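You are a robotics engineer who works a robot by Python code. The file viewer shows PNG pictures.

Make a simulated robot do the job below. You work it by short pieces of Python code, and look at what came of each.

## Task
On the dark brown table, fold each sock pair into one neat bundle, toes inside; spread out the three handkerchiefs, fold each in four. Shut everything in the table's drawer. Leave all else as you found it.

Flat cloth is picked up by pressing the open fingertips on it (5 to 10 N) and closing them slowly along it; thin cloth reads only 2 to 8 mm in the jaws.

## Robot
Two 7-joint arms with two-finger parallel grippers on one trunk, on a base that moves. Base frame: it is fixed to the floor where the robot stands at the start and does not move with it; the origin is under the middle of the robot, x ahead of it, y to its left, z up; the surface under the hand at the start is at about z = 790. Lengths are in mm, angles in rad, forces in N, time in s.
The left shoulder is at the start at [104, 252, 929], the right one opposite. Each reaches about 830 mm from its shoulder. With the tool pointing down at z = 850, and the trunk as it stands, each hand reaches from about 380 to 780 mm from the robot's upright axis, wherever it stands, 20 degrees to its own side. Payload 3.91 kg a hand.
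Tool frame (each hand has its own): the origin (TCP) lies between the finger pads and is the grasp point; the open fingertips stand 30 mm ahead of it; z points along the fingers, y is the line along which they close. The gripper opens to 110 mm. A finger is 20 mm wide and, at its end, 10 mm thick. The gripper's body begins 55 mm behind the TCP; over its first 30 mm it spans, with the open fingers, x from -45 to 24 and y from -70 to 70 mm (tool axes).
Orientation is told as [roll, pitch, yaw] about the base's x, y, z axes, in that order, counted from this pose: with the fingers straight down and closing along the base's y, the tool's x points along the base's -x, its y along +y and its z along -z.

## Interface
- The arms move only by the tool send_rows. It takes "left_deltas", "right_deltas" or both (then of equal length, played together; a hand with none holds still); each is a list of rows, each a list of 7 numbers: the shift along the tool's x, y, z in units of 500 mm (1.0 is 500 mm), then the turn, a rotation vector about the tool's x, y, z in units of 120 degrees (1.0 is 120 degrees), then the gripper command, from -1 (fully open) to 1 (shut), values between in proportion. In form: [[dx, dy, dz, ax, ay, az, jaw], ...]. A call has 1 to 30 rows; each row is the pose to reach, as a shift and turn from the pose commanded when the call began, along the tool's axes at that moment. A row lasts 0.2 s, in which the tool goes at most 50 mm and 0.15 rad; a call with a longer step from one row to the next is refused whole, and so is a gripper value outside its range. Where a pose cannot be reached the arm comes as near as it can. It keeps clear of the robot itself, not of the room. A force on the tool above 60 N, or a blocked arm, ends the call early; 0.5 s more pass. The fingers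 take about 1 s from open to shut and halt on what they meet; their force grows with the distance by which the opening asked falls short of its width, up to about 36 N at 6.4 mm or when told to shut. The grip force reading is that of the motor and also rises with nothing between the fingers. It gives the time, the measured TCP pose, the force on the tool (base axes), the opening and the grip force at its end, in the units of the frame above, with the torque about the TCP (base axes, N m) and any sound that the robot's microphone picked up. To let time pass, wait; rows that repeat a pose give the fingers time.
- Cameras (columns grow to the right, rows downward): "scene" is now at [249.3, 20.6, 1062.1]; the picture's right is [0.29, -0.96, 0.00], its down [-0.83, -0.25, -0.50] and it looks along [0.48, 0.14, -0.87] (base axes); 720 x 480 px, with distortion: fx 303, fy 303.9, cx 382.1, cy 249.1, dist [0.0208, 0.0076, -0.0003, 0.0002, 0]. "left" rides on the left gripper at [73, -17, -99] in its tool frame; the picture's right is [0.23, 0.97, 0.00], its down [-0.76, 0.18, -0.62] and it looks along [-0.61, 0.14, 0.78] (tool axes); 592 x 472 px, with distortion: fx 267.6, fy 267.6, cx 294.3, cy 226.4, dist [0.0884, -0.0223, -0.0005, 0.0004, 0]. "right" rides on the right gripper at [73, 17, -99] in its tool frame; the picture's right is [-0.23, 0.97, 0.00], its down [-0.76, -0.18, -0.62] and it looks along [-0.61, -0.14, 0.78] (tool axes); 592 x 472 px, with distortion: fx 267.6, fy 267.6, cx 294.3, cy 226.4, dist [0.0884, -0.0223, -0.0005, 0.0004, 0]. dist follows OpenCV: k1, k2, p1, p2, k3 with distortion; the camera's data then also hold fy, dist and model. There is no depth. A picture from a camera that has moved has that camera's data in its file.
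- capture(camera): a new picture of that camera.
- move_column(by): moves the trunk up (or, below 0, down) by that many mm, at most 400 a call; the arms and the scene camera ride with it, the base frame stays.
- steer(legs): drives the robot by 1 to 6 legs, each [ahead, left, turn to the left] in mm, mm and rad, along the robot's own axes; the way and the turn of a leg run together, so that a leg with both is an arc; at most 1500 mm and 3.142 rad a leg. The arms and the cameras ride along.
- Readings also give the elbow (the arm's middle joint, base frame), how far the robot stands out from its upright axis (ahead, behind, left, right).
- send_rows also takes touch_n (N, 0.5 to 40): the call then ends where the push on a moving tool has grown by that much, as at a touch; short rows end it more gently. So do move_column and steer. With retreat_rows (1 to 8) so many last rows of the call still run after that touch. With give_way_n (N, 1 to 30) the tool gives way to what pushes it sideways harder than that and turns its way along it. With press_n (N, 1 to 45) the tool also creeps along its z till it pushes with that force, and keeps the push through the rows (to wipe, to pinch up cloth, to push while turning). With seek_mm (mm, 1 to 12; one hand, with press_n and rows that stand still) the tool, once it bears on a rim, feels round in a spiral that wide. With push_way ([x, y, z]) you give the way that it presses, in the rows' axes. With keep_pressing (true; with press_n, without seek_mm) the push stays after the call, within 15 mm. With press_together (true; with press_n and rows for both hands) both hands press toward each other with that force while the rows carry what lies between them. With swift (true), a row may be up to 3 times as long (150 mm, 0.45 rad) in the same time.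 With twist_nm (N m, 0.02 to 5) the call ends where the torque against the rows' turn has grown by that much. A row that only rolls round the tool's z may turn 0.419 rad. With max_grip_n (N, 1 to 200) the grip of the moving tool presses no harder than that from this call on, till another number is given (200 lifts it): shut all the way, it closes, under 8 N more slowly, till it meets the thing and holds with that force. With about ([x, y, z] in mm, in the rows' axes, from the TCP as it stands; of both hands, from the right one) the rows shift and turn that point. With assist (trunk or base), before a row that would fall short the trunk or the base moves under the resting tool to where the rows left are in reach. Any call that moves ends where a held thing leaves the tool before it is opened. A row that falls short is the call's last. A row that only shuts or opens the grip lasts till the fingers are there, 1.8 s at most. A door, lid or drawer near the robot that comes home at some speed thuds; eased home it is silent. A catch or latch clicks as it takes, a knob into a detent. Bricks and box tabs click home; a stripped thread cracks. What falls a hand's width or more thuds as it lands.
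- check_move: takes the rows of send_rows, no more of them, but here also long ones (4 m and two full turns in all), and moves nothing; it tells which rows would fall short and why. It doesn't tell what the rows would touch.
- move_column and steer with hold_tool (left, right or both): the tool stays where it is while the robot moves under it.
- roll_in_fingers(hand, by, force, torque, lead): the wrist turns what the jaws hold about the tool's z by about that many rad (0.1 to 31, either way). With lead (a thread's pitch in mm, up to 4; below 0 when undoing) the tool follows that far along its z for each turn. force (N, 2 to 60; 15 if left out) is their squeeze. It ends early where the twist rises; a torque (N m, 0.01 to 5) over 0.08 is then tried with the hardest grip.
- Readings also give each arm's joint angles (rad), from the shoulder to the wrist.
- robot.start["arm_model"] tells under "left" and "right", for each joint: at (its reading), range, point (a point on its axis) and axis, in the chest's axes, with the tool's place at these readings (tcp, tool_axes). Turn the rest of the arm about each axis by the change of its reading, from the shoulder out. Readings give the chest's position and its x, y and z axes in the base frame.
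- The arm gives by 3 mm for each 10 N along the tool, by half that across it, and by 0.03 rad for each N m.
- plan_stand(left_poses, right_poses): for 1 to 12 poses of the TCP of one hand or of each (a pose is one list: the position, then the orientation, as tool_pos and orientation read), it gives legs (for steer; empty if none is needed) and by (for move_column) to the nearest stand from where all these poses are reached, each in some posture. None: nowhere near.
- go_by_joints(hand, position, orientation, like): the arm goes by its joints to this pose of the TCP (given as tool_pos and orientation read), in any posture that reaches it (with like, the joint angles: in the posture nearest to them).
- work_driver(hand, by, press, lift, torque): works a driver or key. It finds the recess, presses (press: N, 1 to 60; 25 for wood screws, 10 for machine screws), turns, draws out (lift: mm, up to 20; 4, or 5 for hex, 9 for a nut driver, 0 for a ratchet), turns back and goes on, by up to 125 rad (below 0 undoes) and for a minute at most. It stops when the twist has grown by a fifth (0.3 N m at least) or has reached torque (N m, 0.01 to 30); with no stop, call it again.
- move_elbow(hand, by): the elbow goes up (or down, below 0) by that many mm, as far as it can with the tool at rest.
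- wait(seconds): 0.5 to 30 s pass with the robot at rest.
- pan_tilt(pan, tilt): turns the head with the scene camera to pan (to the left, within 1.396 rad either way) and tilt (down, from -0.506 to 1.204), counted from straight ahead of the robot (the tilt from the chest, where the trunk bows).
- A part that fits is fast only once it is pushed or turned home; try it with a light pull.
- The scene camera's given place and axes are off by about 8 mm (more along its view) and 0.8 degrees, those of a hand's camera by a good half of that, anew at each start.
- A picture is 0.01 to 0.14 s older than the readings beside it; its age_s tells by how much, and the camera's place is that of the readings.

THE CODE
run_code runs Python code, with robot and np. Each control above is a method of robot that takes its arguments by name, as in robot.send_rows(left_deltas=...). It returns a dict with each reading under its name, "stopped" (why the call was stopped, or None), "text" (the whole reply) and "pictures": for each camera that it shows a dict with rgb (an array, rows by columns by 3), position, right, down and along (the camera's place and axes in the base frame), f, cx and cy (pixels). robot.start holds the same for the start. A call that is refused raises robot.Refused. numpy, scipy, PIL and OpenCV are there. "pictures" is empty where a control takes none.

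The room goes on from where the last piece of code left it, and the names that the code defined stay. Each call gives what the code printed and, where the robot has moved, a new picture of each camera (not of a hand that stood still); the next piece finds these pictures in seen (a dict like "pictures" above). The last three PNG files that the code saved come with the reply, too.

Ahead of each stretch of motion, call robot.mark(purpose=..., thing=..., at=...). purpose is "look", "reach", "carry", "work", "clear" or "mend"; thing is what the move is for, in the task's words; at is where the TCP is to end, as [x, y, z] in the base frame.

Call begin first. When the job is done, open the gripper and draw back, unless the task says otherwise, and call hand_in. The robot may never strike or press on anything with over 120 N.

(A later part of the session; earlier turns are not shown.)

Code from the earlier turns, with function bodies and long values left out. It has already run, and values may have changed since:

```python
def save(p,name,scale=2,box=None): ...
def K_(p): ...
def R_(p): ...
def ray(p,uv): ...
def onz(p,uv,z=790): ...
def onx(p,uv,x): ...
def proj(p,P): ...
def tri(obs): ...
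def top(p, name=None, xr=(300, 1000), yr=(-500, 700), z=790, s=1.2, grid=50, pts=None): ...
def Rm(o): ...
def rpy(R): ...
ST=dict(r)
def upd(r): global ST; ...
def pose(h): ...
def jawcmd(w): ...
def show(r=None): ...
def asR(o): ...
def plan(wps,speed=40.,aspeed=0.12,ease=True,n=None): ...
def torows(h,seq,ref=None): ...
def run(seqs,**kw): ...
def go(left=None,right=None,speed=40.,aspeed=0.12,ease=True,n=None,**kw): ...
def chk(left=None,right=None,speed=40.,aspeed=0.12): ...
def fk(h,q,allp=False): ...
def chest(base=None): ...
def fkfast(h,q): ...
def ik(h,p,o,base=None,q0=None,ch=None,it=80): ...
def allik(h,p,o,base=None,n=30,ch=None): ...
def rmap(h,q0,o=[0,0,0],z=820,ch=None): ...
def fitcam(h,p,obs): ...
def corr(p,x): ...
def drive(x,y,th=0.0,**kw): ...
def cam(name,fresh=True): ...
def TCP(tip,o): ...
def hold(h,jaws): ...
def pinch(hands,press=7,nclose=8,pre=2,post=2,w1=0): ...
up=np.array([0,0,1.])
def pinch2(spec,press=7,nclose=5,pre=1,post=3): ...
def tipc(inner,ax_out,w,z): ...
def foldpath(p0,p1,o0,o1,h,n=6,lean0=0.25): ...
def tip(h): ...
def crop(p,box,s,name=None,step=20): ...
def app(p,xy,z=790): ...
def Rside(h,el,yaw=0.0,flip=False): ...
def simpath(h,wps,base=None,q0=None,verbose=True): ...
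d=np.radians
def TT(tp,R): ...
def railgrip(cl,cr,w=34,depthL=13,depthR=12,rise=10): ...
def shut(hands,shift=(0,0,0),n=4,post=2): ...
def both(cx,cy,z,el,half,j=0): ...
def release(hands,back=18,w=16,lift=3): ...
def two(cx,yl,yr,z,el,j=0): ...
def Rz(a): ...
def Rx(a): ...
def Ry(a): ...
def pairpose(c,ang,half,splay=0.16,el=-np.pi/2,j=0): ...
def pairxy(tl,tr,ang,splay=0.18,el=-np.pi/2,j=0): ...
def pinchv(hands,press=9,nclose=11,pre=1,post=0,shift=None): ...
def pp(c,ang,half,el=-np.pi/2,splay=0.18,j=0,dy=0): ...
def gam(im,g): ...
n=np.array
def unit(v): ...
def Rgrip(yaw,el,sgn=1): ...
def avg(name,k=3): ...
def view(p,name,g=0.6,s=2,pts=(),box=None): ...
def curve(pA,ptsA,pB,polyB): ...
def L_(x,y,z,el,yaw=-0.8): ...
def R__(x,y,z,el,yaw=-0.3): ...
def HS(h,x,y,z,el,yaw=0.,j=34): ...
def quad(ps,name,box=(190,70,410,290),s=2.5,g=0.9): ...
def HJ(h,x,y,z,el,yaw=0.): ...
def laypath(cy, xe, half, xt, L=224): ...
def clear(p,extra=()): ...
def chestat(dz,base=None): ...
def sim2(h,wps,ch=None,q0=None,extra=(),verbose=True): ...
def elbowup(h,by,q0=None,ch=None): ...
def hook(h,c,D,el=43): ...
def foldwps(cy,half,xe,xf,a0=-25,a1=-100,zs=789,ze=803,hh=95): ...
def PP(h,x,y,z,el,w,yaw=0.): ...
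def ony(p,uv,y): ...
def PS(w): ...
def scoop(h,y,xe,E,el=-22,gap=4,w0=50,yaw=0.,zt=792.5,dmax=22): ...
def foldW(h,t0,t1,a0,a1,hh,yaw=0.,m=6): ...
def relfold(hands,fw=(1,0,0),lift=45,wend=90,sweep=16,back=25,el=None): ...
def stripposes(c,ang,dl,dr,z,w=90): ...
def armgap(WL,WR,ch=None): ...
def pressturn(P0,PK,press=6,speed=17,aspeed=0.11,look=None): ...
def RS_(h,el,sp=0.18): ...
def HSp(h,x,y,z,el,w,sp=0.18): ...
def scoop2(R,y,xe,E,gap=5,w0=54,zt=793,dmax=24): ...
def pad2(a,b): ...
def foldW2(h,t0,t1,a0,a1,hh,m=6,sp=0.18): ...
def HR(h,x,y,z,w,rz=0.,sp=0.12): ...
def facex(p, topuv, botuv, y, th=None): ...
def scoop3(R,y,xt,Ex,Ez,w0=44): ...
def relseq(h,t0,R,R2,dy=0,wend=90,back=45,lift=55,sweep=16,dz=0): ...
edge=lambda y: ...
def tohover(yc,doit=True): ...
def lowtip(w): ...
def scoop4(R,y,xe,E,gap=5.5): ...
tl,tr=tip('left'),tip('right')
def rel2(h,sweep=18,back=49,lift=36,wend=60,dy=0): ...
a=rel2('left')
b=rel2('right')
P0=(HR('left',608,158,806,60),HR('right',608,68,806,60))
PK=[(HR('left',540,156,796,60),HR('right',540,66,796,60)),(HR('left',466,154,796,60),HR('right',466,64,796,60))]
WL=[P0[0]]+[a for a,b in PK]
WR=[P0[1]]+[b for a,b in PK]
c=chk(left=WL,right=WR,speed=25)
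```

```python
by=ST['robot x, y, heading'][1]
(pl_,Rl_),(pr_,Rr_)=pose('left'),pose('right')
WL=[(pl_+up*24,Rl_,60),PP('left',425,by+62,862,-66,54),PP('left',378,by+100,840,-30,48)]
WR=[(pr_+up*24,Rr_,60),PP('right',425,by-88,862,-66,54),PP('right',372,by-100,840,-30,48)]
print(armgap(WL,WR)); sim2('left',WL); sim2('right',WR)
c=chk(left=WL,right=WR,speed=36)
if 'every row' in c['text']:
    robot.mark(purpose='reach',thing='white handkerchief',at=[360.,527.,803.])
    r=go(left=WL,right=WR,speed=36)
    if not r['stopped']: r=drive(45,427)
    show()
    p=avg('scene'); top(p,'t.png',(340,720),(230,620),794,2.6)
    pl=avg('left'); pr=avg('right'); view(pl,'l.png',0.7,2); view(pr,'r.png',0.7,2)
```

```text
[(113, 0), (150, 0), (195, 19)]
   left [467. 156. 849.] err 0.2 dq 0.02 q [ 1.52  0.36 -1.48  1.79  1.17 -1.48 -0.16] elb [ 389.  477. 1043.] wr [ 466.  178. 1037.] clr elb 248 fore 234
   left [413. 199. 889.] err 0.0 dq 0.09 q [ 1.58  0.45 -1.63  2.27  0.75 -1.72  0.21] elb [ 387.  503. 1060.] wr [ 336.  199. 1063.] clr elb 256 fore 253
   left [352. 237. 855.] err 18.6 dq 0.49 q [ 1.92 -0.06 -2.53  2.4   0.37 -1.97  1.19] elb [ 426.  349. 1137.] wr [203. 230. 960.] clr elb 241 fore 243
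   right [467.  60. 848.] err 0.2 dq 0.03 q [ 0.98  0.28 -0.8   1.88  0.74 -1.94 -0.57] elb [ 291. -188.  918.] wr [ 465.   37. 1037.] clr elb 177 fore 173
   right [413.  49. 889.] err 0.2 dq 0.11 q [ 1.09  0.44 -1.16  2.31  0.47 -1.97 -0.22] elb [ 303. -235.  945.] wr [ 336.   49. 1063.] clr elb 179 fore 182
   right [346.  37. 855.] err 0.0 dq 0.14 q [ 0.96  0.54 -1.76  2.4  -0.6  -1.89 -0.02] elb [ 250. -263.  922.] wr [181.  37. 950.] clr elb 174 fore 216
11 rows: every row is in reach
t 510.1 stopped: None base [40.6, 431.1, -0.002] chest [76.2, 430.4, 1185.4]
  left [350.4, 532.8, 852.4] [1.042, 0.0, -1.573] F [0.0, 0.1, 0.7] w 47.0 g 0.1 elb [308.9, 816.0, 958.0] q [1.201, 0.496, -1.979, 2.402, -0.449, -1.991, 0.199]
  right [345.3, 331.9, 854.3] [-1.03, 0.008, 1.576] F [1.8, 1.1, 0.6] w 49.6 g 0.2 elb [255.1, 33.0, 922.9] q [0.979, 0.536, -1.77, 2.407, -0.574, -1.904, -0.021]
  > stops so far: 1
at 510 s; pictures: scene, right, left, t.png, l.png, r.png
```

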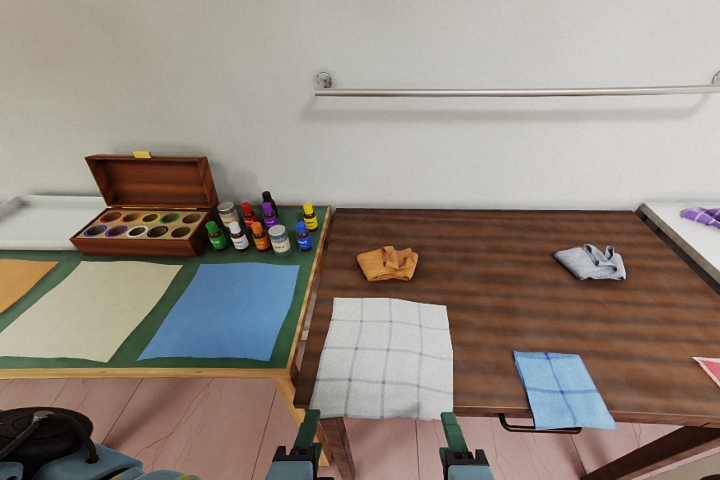

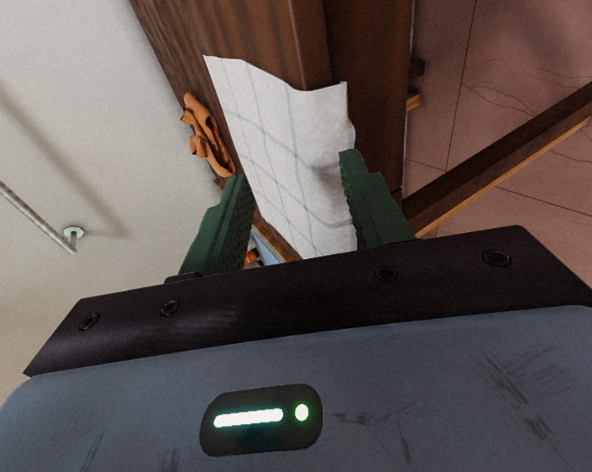

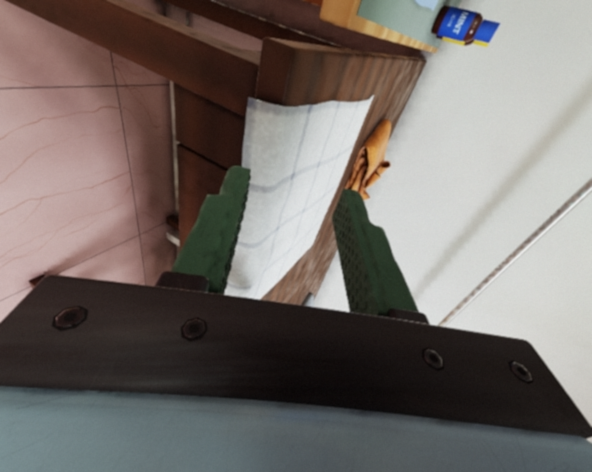

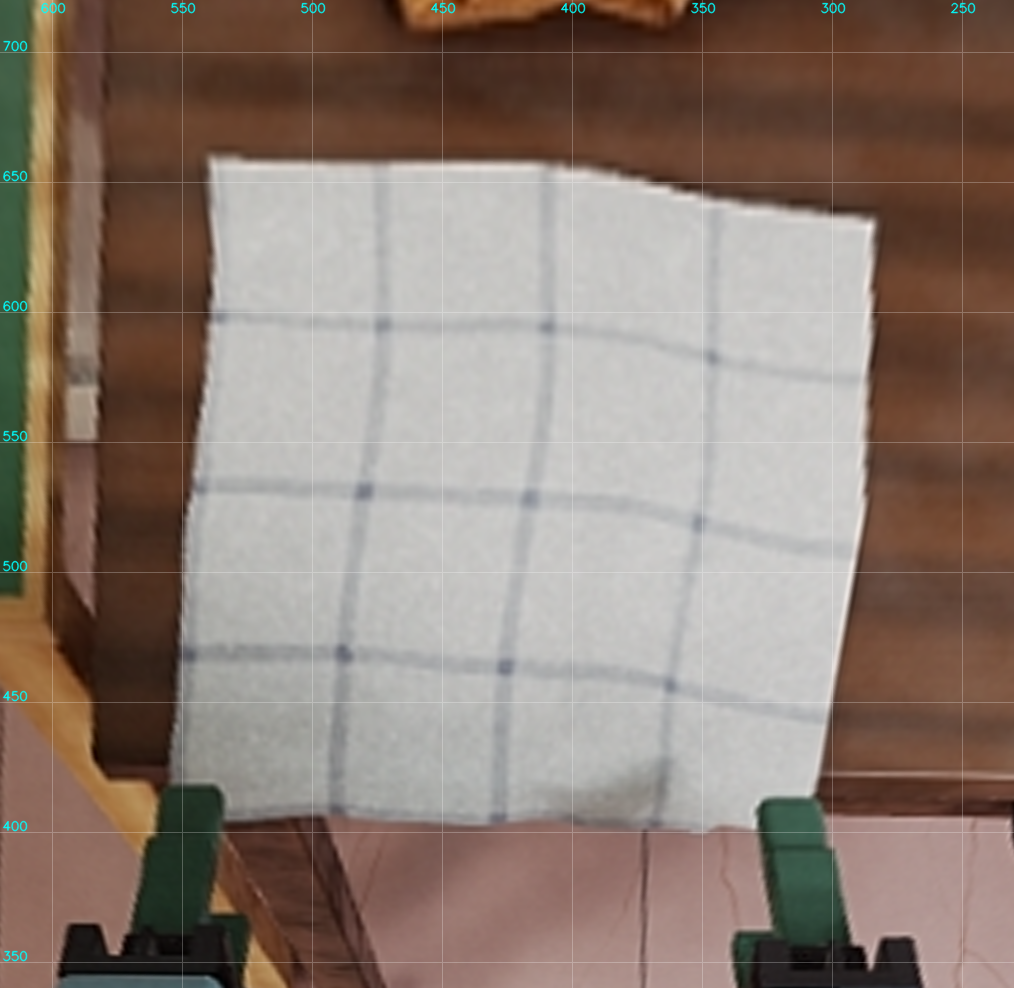

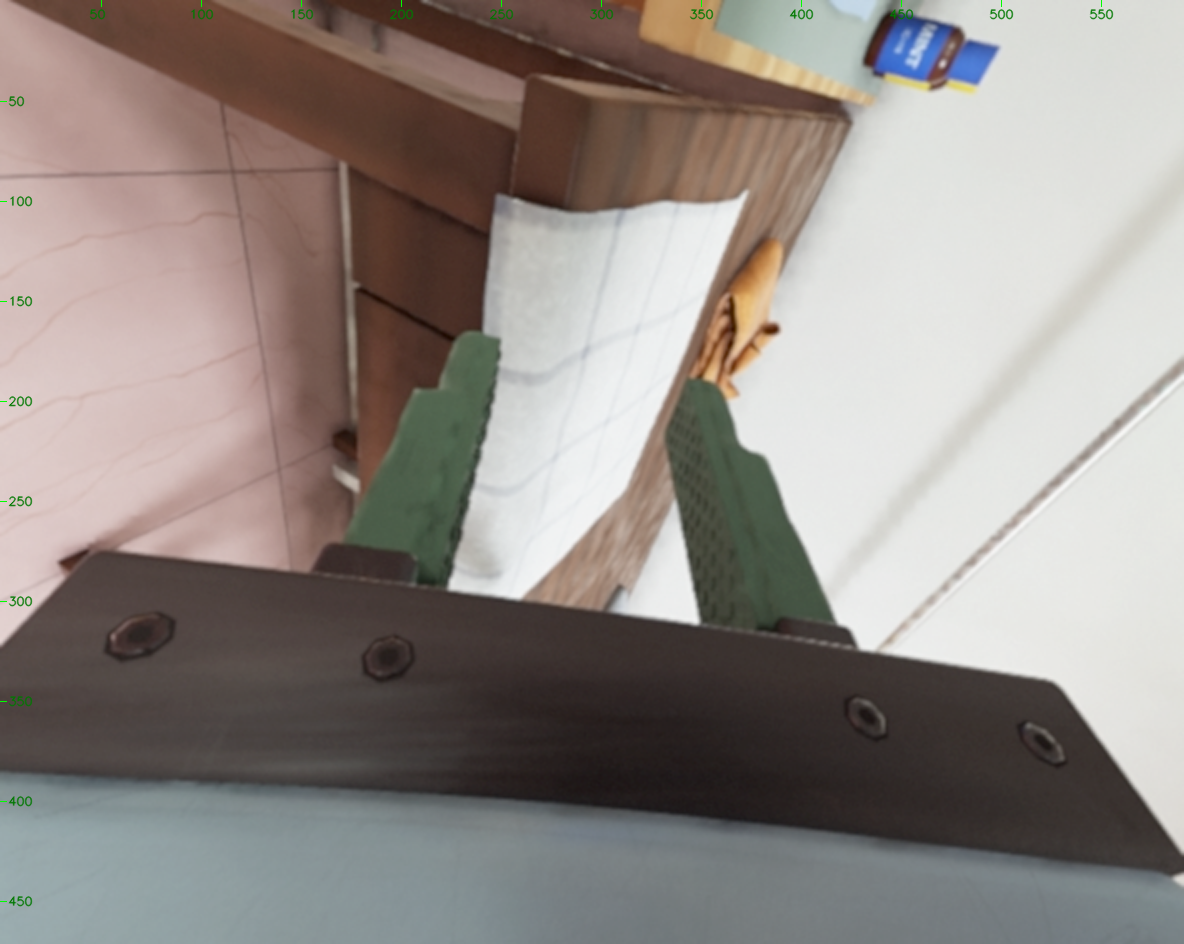

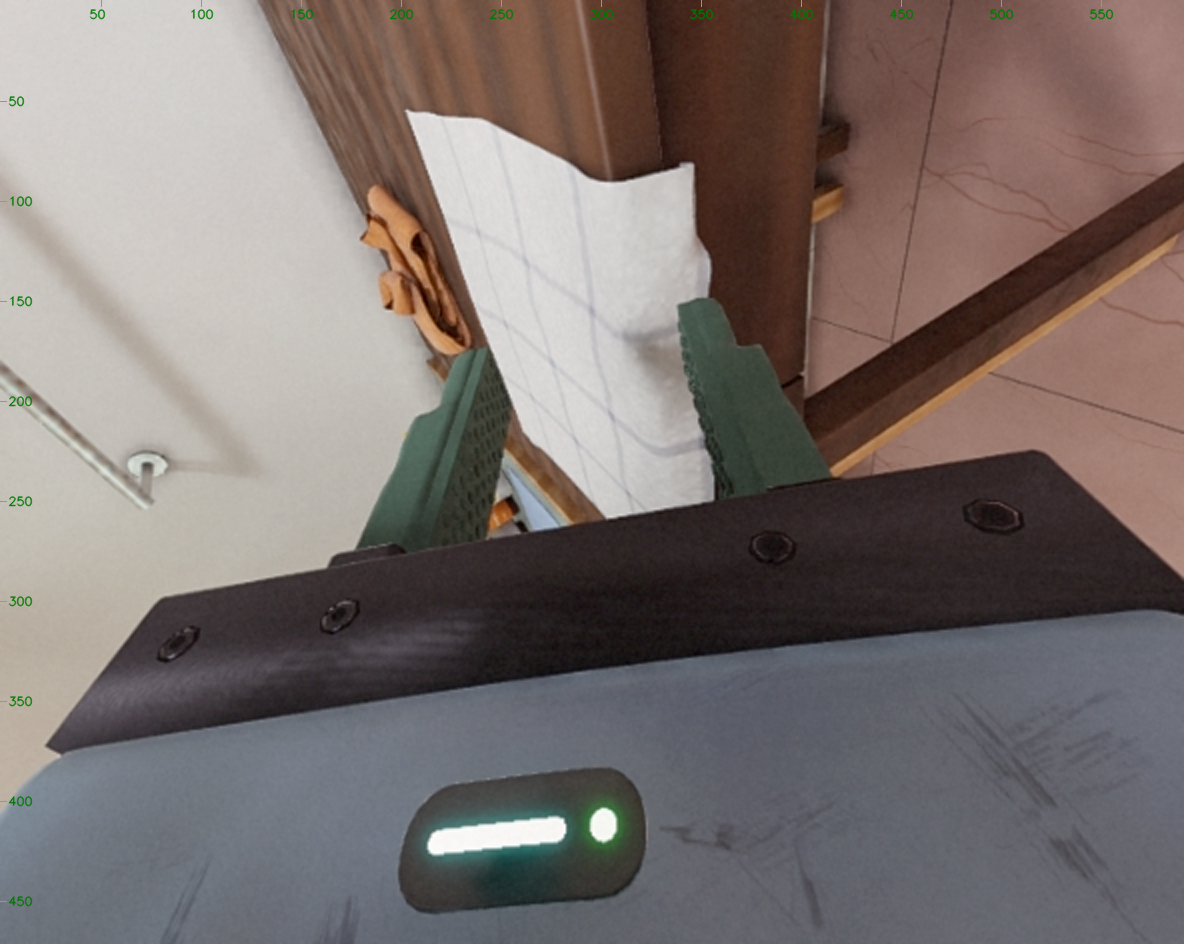

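```python
WL=[PP('left',edge(530)-42,530,786,-22,54)]; WR=[PP('right',edge(330)-44,330,782,-22,56)]
c=chk(left=WL,right=WR,speed=25)
if 'every row' in c['text']:
    r=go(left=WL,right=WR,speed=25); show()
    p=avg('scene'); top(p,'t.png',(340,720),(230,620),794,2.6)
    pl=avg('left'); pr=avg('right'); view(pl,'l.png',0.7,4,box=(200,60,440,310)); view(pr,'r.png',0.7,4,box=(160,50,400,300))
```

```text
3 rows: every row is in reach
t 511.4 stopped: None base [40.6, 431.5, -0.002] chest [76.4, 431.2, 1185.1]
  left [356.9, 530.3, 797.2] [1.187, 0.0, -1.567] F [0.0, 0.2, 0.4] w 55.0 g 0.0 elb [258.0, 823.9, 922.1] q [0.991, 0.522, -1.92, 2.161, -0.75, -1.813, 0.195]
  right [349.2, 330.6, 793.0] [-1.187, -0.005, 1.571] F [1.7, 1.5, 0.4] w 56.1 g 0.1 elb [212.0, 26.1, 905.1] q [0.824, 0.562, -1.768, 2.155, -0.857, -1.7, 0.101]
  > left joints allow a turn about the tool's z of: [3.491, -3.316]
  > right joints allow a turn about the tool's z of: [3.142, -3.491]
  > stops so far: 1
at 511 s; pictures: scene, right, left, t.png, l.png, r.png
```

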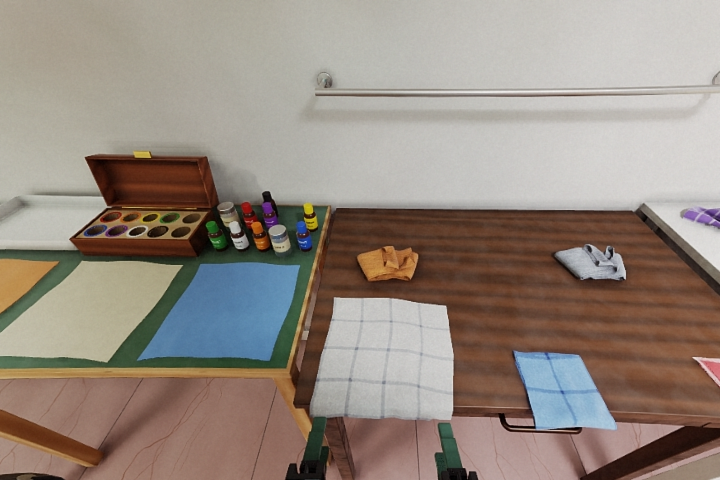

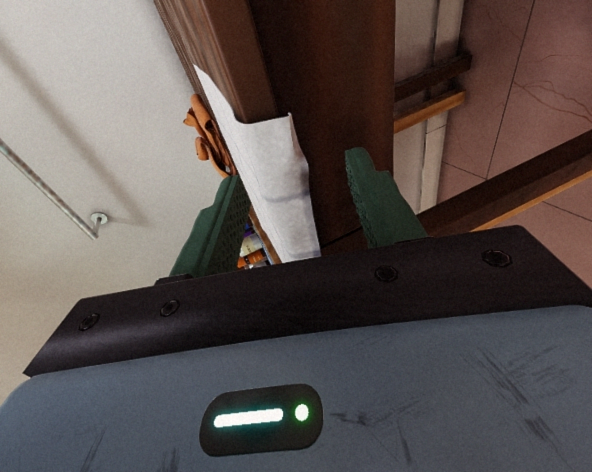

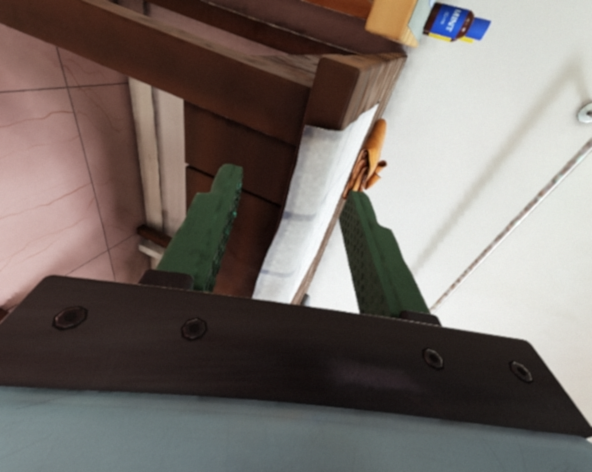

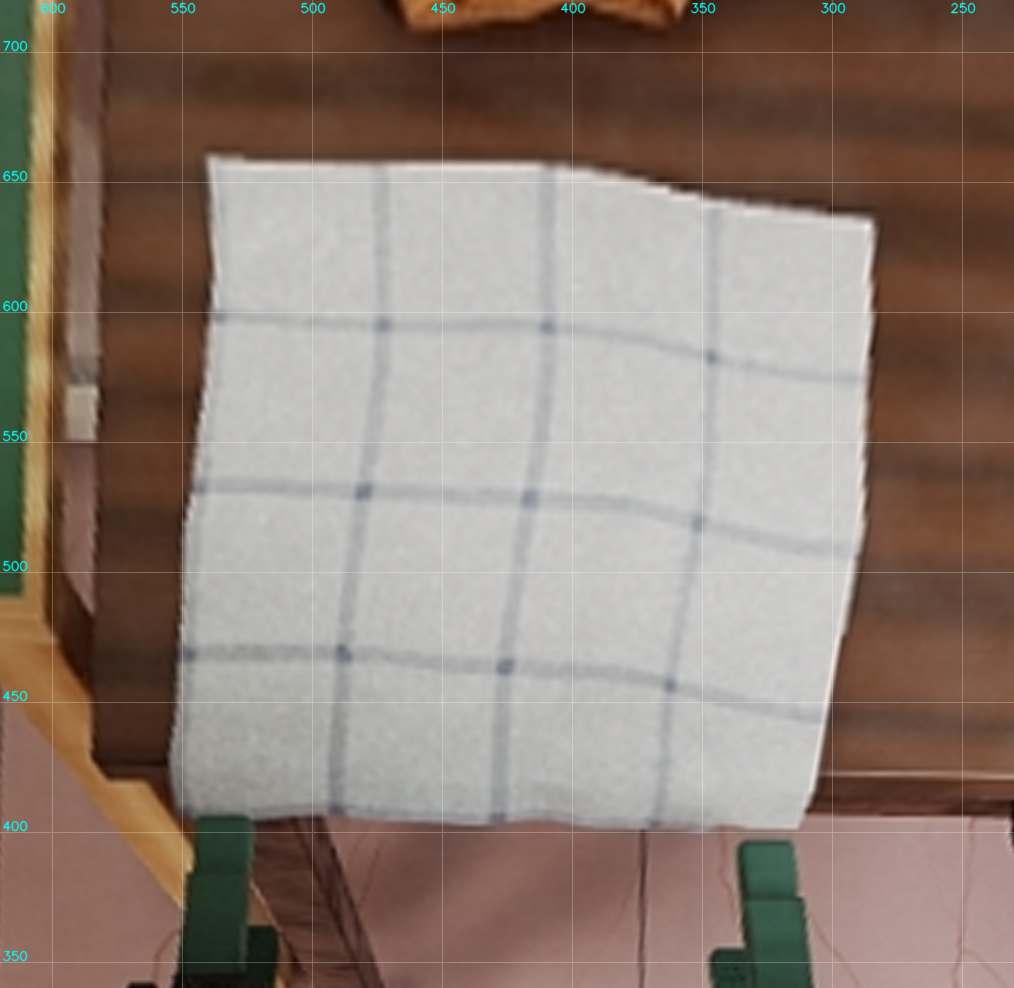

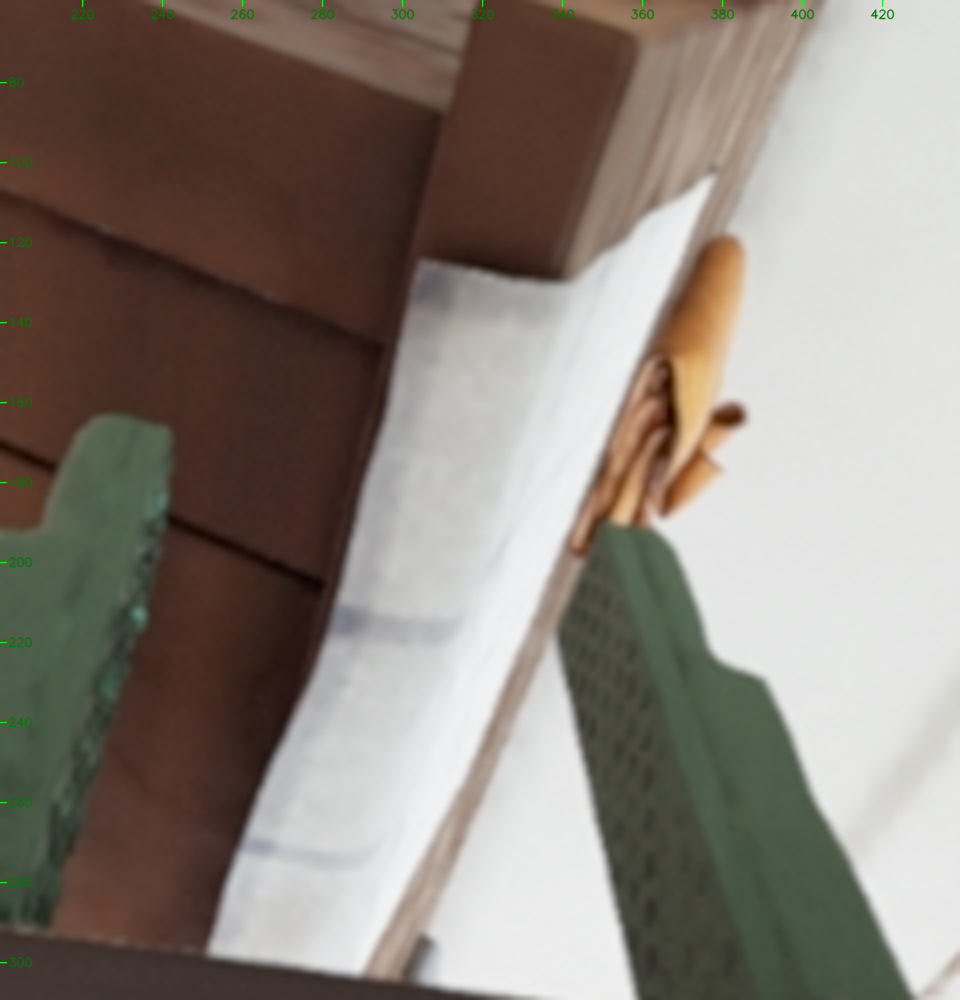

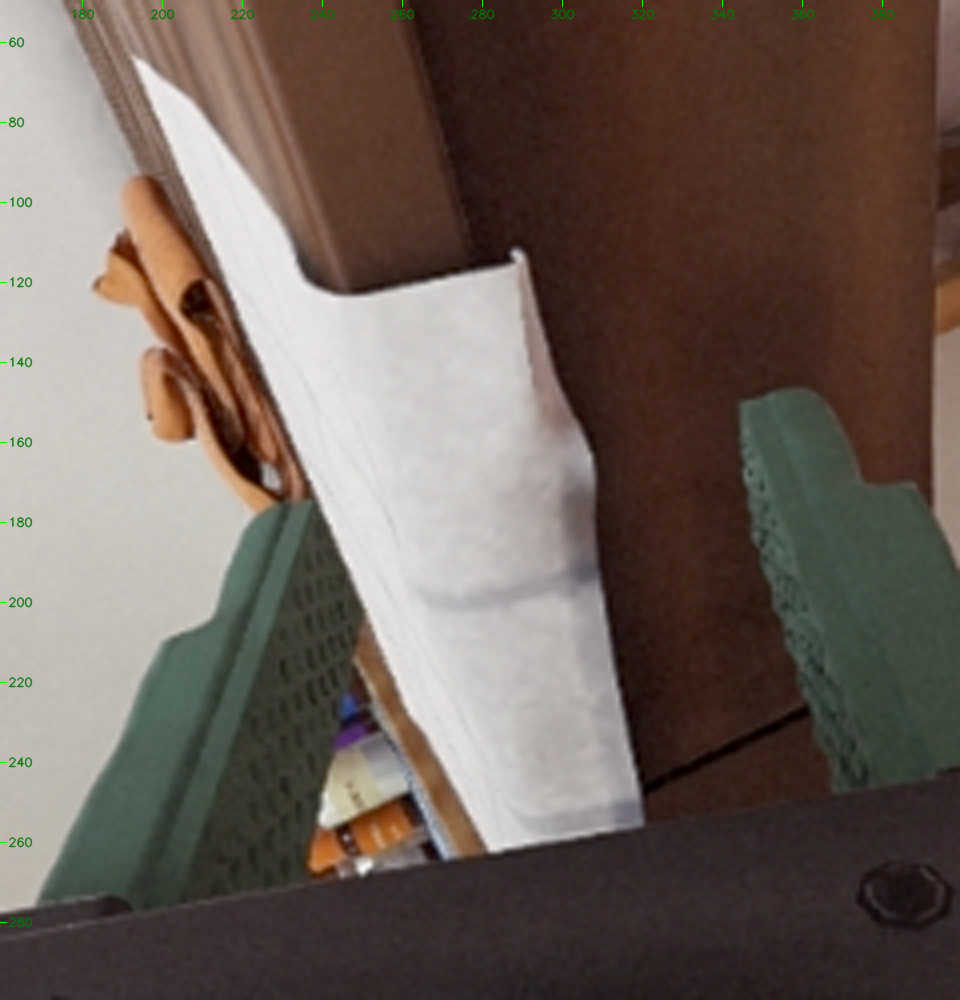

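```python
view(p,'s.png',0.8,6,box=(290,385,480,445))
for y in (556,553,550): print('L corner',y,ony(pl,(305,124.5),y))
for y in (492,490,488): print('L line',y,ony(pl,(283,214),y))
for y in (310,312,314): print('R corner',y,ony(pr,(288,114),y))
for y in (366,368,370): print('R line',y,ony(pr,(308.5,192),y))
```

```text
L corner 556 [420.1  556.   773.25]
L corner 553 [429.69 553.   770.58]
L corner 550 [439.28 550.   767.9 ]
L line 492 [419.21 492.   773.68]
L line 490 [421.93 490.   772.93]
L line 488 [424.66 488.   772.17]
R corner 310 [416.42 310.   764.42]
R corner 312 [423.27 312.   762.32]
R corner 314 [430.11 314.   760.23]
R line 366 [414.04 366.   764.05]
R line 368 [417.18 368.   763.07]
R line 370 [420.31 370.   762.09]
at 511 s; pictures: s.png
```

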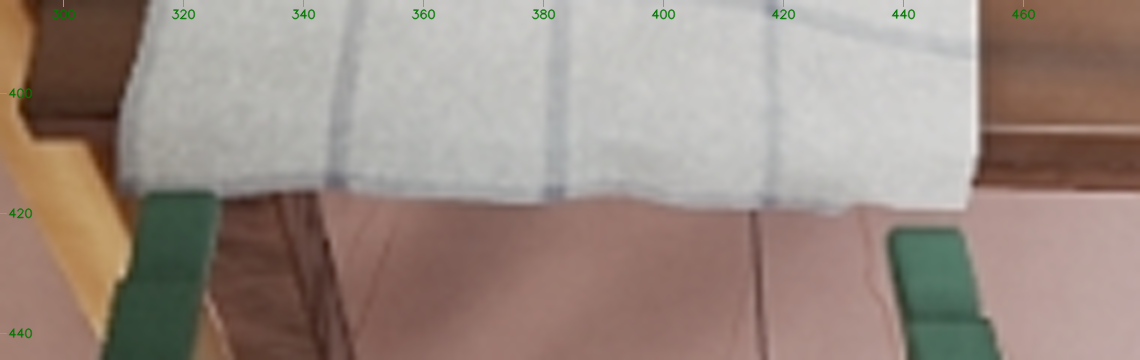

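```python
print('Lc',tri([(pl,(305,124.5)),(p,(309.3,416.5))]))
print('Lline',tri([(pl,(283,214)),(p,(345.5,415.5))]))
print('Lline2',tri([(pl,(260.5,270.5)),(p,(381.8,417.8))]),tri([(pr,(319.5,251.5)),(p,(381.8,417.8))]),tri([(pr,(319.5,251.5)),(pl,(260.5,270.5))]))
print('Rline',tri([(pr,(308.5,192)),(p,(417.5,418.7))]))
print('Rc',tri([(pr,(288,114)),(p,(450.5,419))]))
# table edge in hand cams: lower edge z=761.5
for uv in [(316,66),(311,88),(306,112)]: print('L lower edge',onz(pl,uv,761.5))
for uv in [(357,70),(349,95),(342,115)]: print('L upper edge',onz(pl,uv,790.5))
for uv in [(262,60),(269,85),(276,110)]: print('R lower edge',onz(pr,uv,761.5))
print(edge(530),edge(330))
```

```text
Lc (array([413.19, 556.98, 774.68]), [array([-1.3,  1.9]), array([-0.6, -0.3])])
Lline (array([414.91, 493.59, 774.27]), [array([-1.2,  1.4]), array([-0.5, -0.6])])
Lline2 (array([413.88, 429.71, 767.28]), [array([-1.4,  1.6]), array([-0.6, -0.9])]) (array([413.33, 428.  , 766.92]), [array([0.8, 0.9]), array([ 0.4, -0.5])]) (array([416.28, 429.4 , 766.96]), [array([-0.4,  0.1]), array([-0.5, -0.1])])
Rline (array([411.98, 365.01, 764.57]), [array([0.3, 0.3]), array([ 0.1, -0.1])])
Rc (array([410.58, 307.71, 766.45]), [array([-0.6, -0.9]), array([-0.3,  0.2])])
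L lower edge [454.59 579.9  761.5 ]
L lower edge [455.18 567.66 761.5 ]
L lower edge [457.02 552.49 761.5 ]
L upper edge [429.65 586.95 790.5 ]
L upper edge [430.55 575.16 790.5 ]
L upper edge [429.22 564.97 790.5 ]
R lower edge [454.06 284.17 761.5 ]
R lower edge [453.34 298.73 761.5 ]
R lower edge [452.57 315.01 761.5 ]
426.76382978723404 421.3992592592593
at 511 s; pictures: none, as the robot has not moved
```

```python
def mk(R,y,P):
    nn=R[:,1] if R[2,1]<0 else -R[:,1]
    return [(TT(n([x,y,z])-nn*w/2,R),R,w) for x,z,w in P]
RL=Rside('left',d(-22)); RR=Rside('right',d(-22))
PL=[(403,762,54),(417,763,50),(421,766,46),(421.5,771.5,40),(419,773.7,37),(417,776,33),(417.5,781,27),(419,786,21),(419.5,790.5,15),(419.5,794,7),(419.5,797,0),(419.5,797,0),(419.5,797,0)]
PR=[(400,753,60),(416,753,60),(421.5,755,58),(422,760.5,52),(415,763.5,48),(409,768.5,42),(407.5,776,33),(407.5,784,23),(407.5,790.5,15),(407.5,794,7),(407.5,797,0),(407.5,797,0),(407.5,797,0)]
a=mk(RL,530,PL); b=mk(RR,335,PR)
for u,v in zip(a,b): print(lowtip(u),lowtip(v))
```

```text
(array([403., 530., 762.]), array([423.2, 530. , 812.1]), 54) (array([400., 335., 753.]), array([422.5, 335. , 808.6]), 60)
(array([417., 530., 763.]), array([435.7, 530. , 809.4]), 50) (array([416., 335., 753.]), array([438.5, 335. , 808.6]), 60)
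(array([421., 530., 766.]), array([438.2, 530. , 808.7]), 46) (array([421.5, 335. , 755. ]), array([443.2, 335. , 808.8]), 58)
(array([421.5, 530. , 771.5]), array([436.5, 530. , 808.6]), 40) (array([422. , 335. , 760.5]), array([441.5, 335. , 808.7]), 52)
(array([419. , 530. , 773.7]), array([432.9, 530. , 808. ]), 37) (array([415. , 335. , 763.5]), array([433., 335., 808.]), 48)
(array([417., 530., 776.]), array([429.4, 530. , 806.6]), 33) (array([409. , 335. , 768.5]), array([424.7, 335. , 807.4]), 42)
(array([417.5, 530. , 781. ]), array([427.6, 530. , 806. ]), 27) (array([407.5, 335. , 776. ]), array([419.9, 335. , 806.6]), 33)
(array([419., 530., 786.]), array([426.9, 530. , 805.5]), 21) (array([407.5, 335. , 784. ]), array([416.1, 335. , 805.3]), 23)
(array([419.5, 530. , 790.5]), array([425.1, 530. , 804.4]), 15) (array([407.5, 335. , 790.5]), array([413.1, 335. , 804.4]), 15)
(array([419.5, 530. , 794. ]), array([422.1, 530. , 800.5]), 7) (array([407.5, 335. , 794. ]), array([410.1, 335. , 800.5]), 7)
(array([419.5, 530. , 797. ]), array([419.5, 530. , 797. ]), 0) (array([407.5, 335. , 797. ]), array([407.5, 335. , 797. ]), 0)
(array([419.5, 530. , 797. ]), array([419.5, 530. , 797. ]), 0) (array([407.5, 335. , 797. ]), array([407.5, 335. , 797. ]), 0)
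(array([419.5, 530. , 797. ]), array([419.5, 530. , 797. ]), 0) (array([407.5, 335. , 797. ]), array([407.5, 335. , 797. ]), 0)
at 511 s; pictures: none, as the robot has not moved
```

```python
robot.mark(purpose='reach',thing='white handkerchief',at=[float(v) for v in a[-1][0]])
r=run({'left':a[:6],'right':b[:6]},touch_n=6); print(r['stopped'],tip('left'),tip('right'),ST['left_force'],ST['right_force'])
if not r['stopped']:
    r=run({'left':a[6:],'right':b[6:]})
show()
p=avg('scene'); top(p,'t.png',(340,720),(230,620),794,2.6)
pl=avg('left'); pr=avg('right'); view(pl,'l.png',0.7,4,box=(200,80,440,300)); view(pr,'r.png',0.7,4,box=(160,60,400,280))
```

```text
None [423.42 530.36 791.57] [417.52 334.39 788.47] [0.2, 0.1, 0.0] [1.9, 1.7, 0.5]
t 516.6 stopped: None base [40.6, 431.5, -0.002] chest [76.1, 431.1, 1185.6]
  left [391.2, 529.3, 808.5] [1.187, 0.0, -1.571] F [0.2, 0.1, 0.1] w 1.9 g 36.4 elb [273.1, 828.1, 934.8] q [1.049, 0.536, -1.862, 2.157, -0.668, -1.756, 0.178]
  right [379.5, 335.7, 808.0] [-1.185, -0.004, 1.569] F [1.9, 1.1, 0.1] w 2.3 g 14.8 elb [226.9, 28.9, 911.1] q [0.869, 0.552, -1.705, 2.162, -0.777, -1.672, 0.058]
  > left joints allow a turn about the tool's z of: [3.665, -3.491]
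  > right joints allow a turn about the tool's z of: [3.316, -3.491]
  > stops so far: 1
at 517 s; pictures: scene, right, left, t.png, l.png, r.png
```

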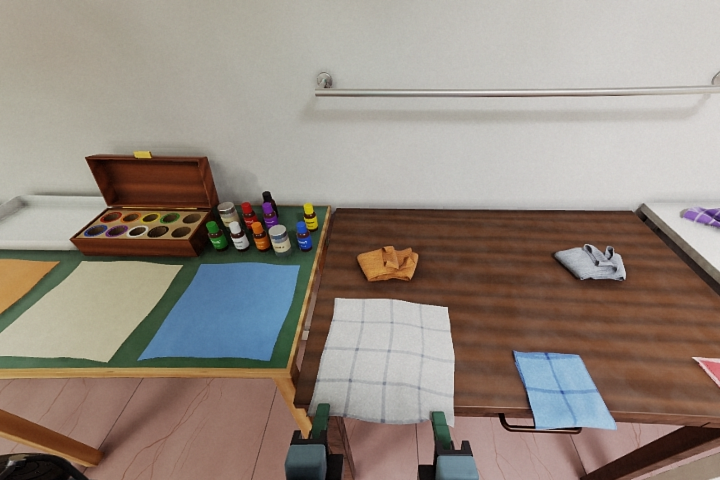

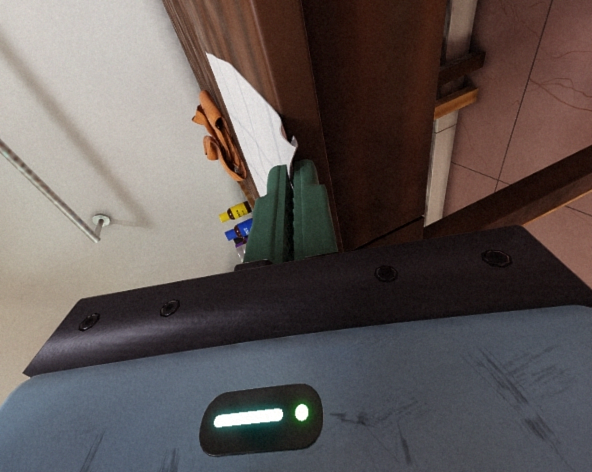

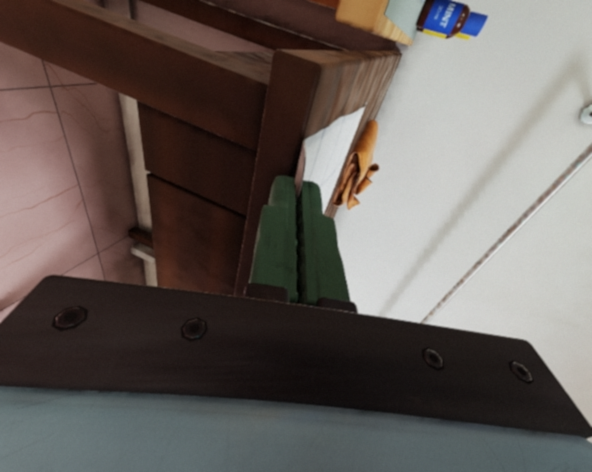

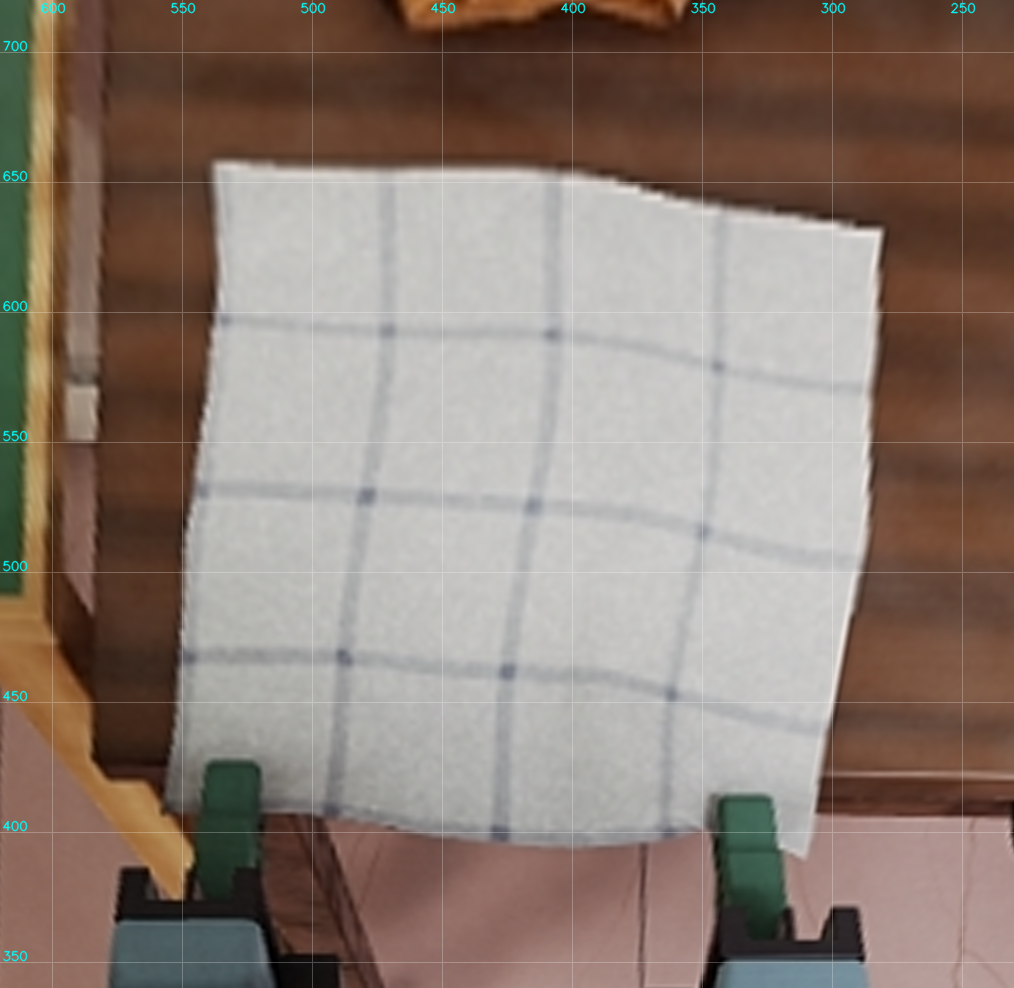

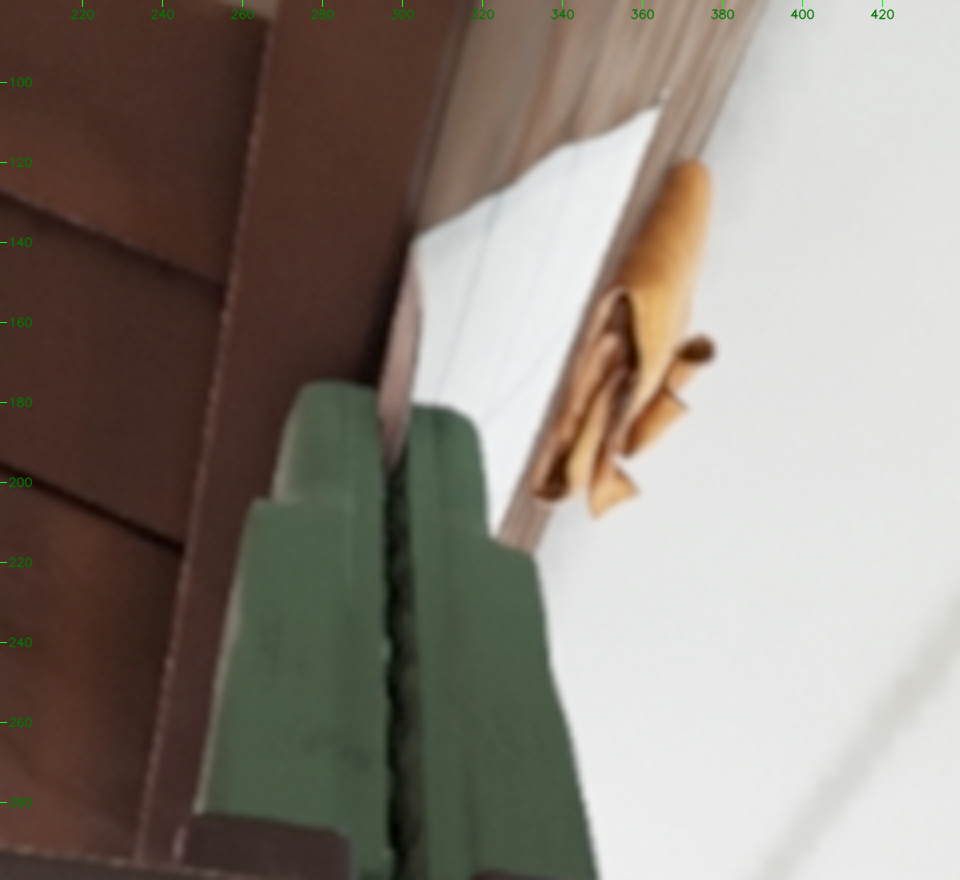

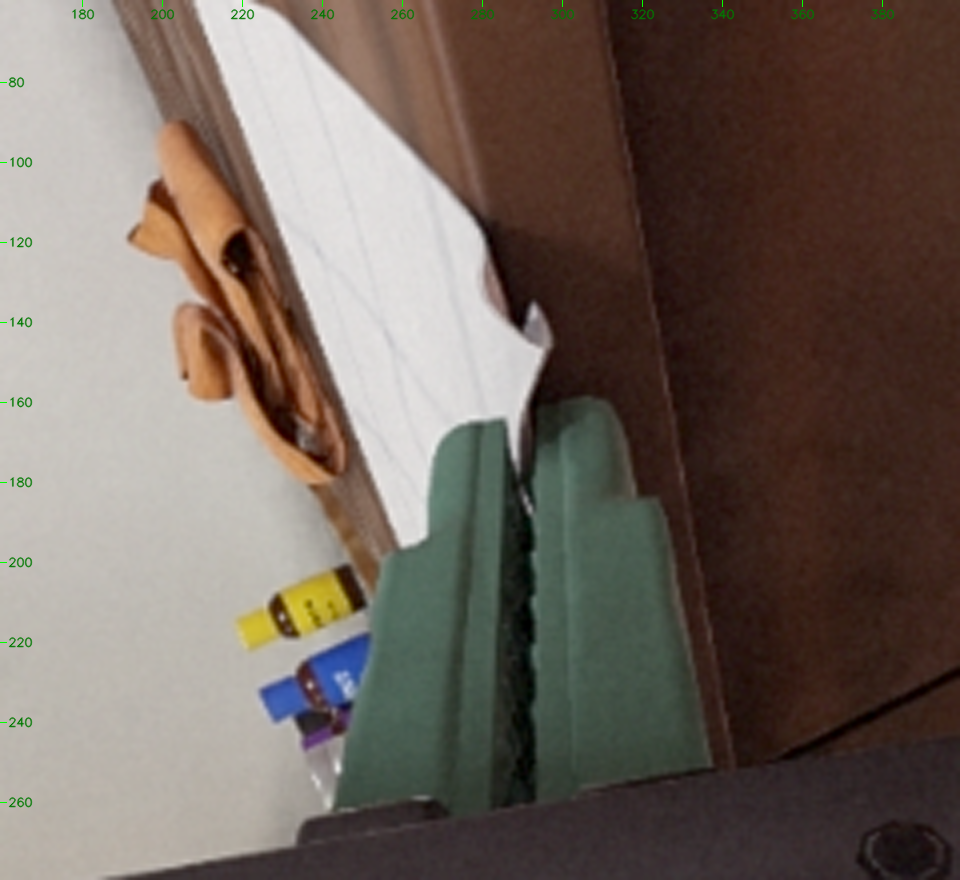

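```python
tl,tr=tip('left'),tip('right')
WL=[HJ('left',*(tl+[-1,0,14]),-24)]+foldW('left',tl+[0,0,8],(638,509.5,803),-24,-98,88)
WR=[HJ('right',*(tr+[-1,0,14]),-24)]+foldW('right',tr+[0,0,8],(615,311,803),-24,-98,88)
print(sim2('left',WL,verbose=False)[1:],sim2('right',WR,verbose=False)[1:])
c=chk(left=WL,right=WR,speed=22)
if 'every row' in c['text']:
    robot.mark(purpose='work',thing='white handkerchief',at=[float(v) for v in WL[-1][0]])
    r=go(left=WL,right=WR,speed=22); show()
    p=avg('scene'); top(p,'t.png',(440,740),(230,600),795,3)
    pl=avg('left'); pr=avg('right'); view(pl,'l.png',0.7,2); view(pr,'r.png',0.7,2)
```

```text
(0.18174596364294818, np.float64(229.65928678548687), np.float64(219.76219944572102)) (0.04635537017365813, np.float64(200.3561174898589), np.float64(218.4815286296848))
18 rows: every row is in reach
t 520.6 stopped: None base [40.6, 431.5, -0.002] chest [76.1, 431.1, 1185.4]
  left [641.8, 509.9, 832.1] [-0.134, 0.002, -1.567] F [-0.1, -1.3, 0.1] w 1.9 g 36.2 elb [404.1, 668.1, 1050.9] q [1.532, 0.038, -1.112, 0.745, 1.044, -1.639, -0.944]
  right [619.0, 312.1, 833.9] [0.138, -0.002, 1.573] F [0.0, 1.0, 0.2] w 2.1 g 15.0 elb [387.1, 142.7, 1021.9] q [1.424, 0.182, -1.002, 1.018, 0.972, -1.742, -0.908]
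  > left joints allow a turn about the tool's z of: [2.094, -4.189]
  > right joints allow a turn about the tool's z of: [4.363, -2.094]
  > stops so far: 1
at 521 s; pictures: scene, right, left, t.png, l.png, r.png
```

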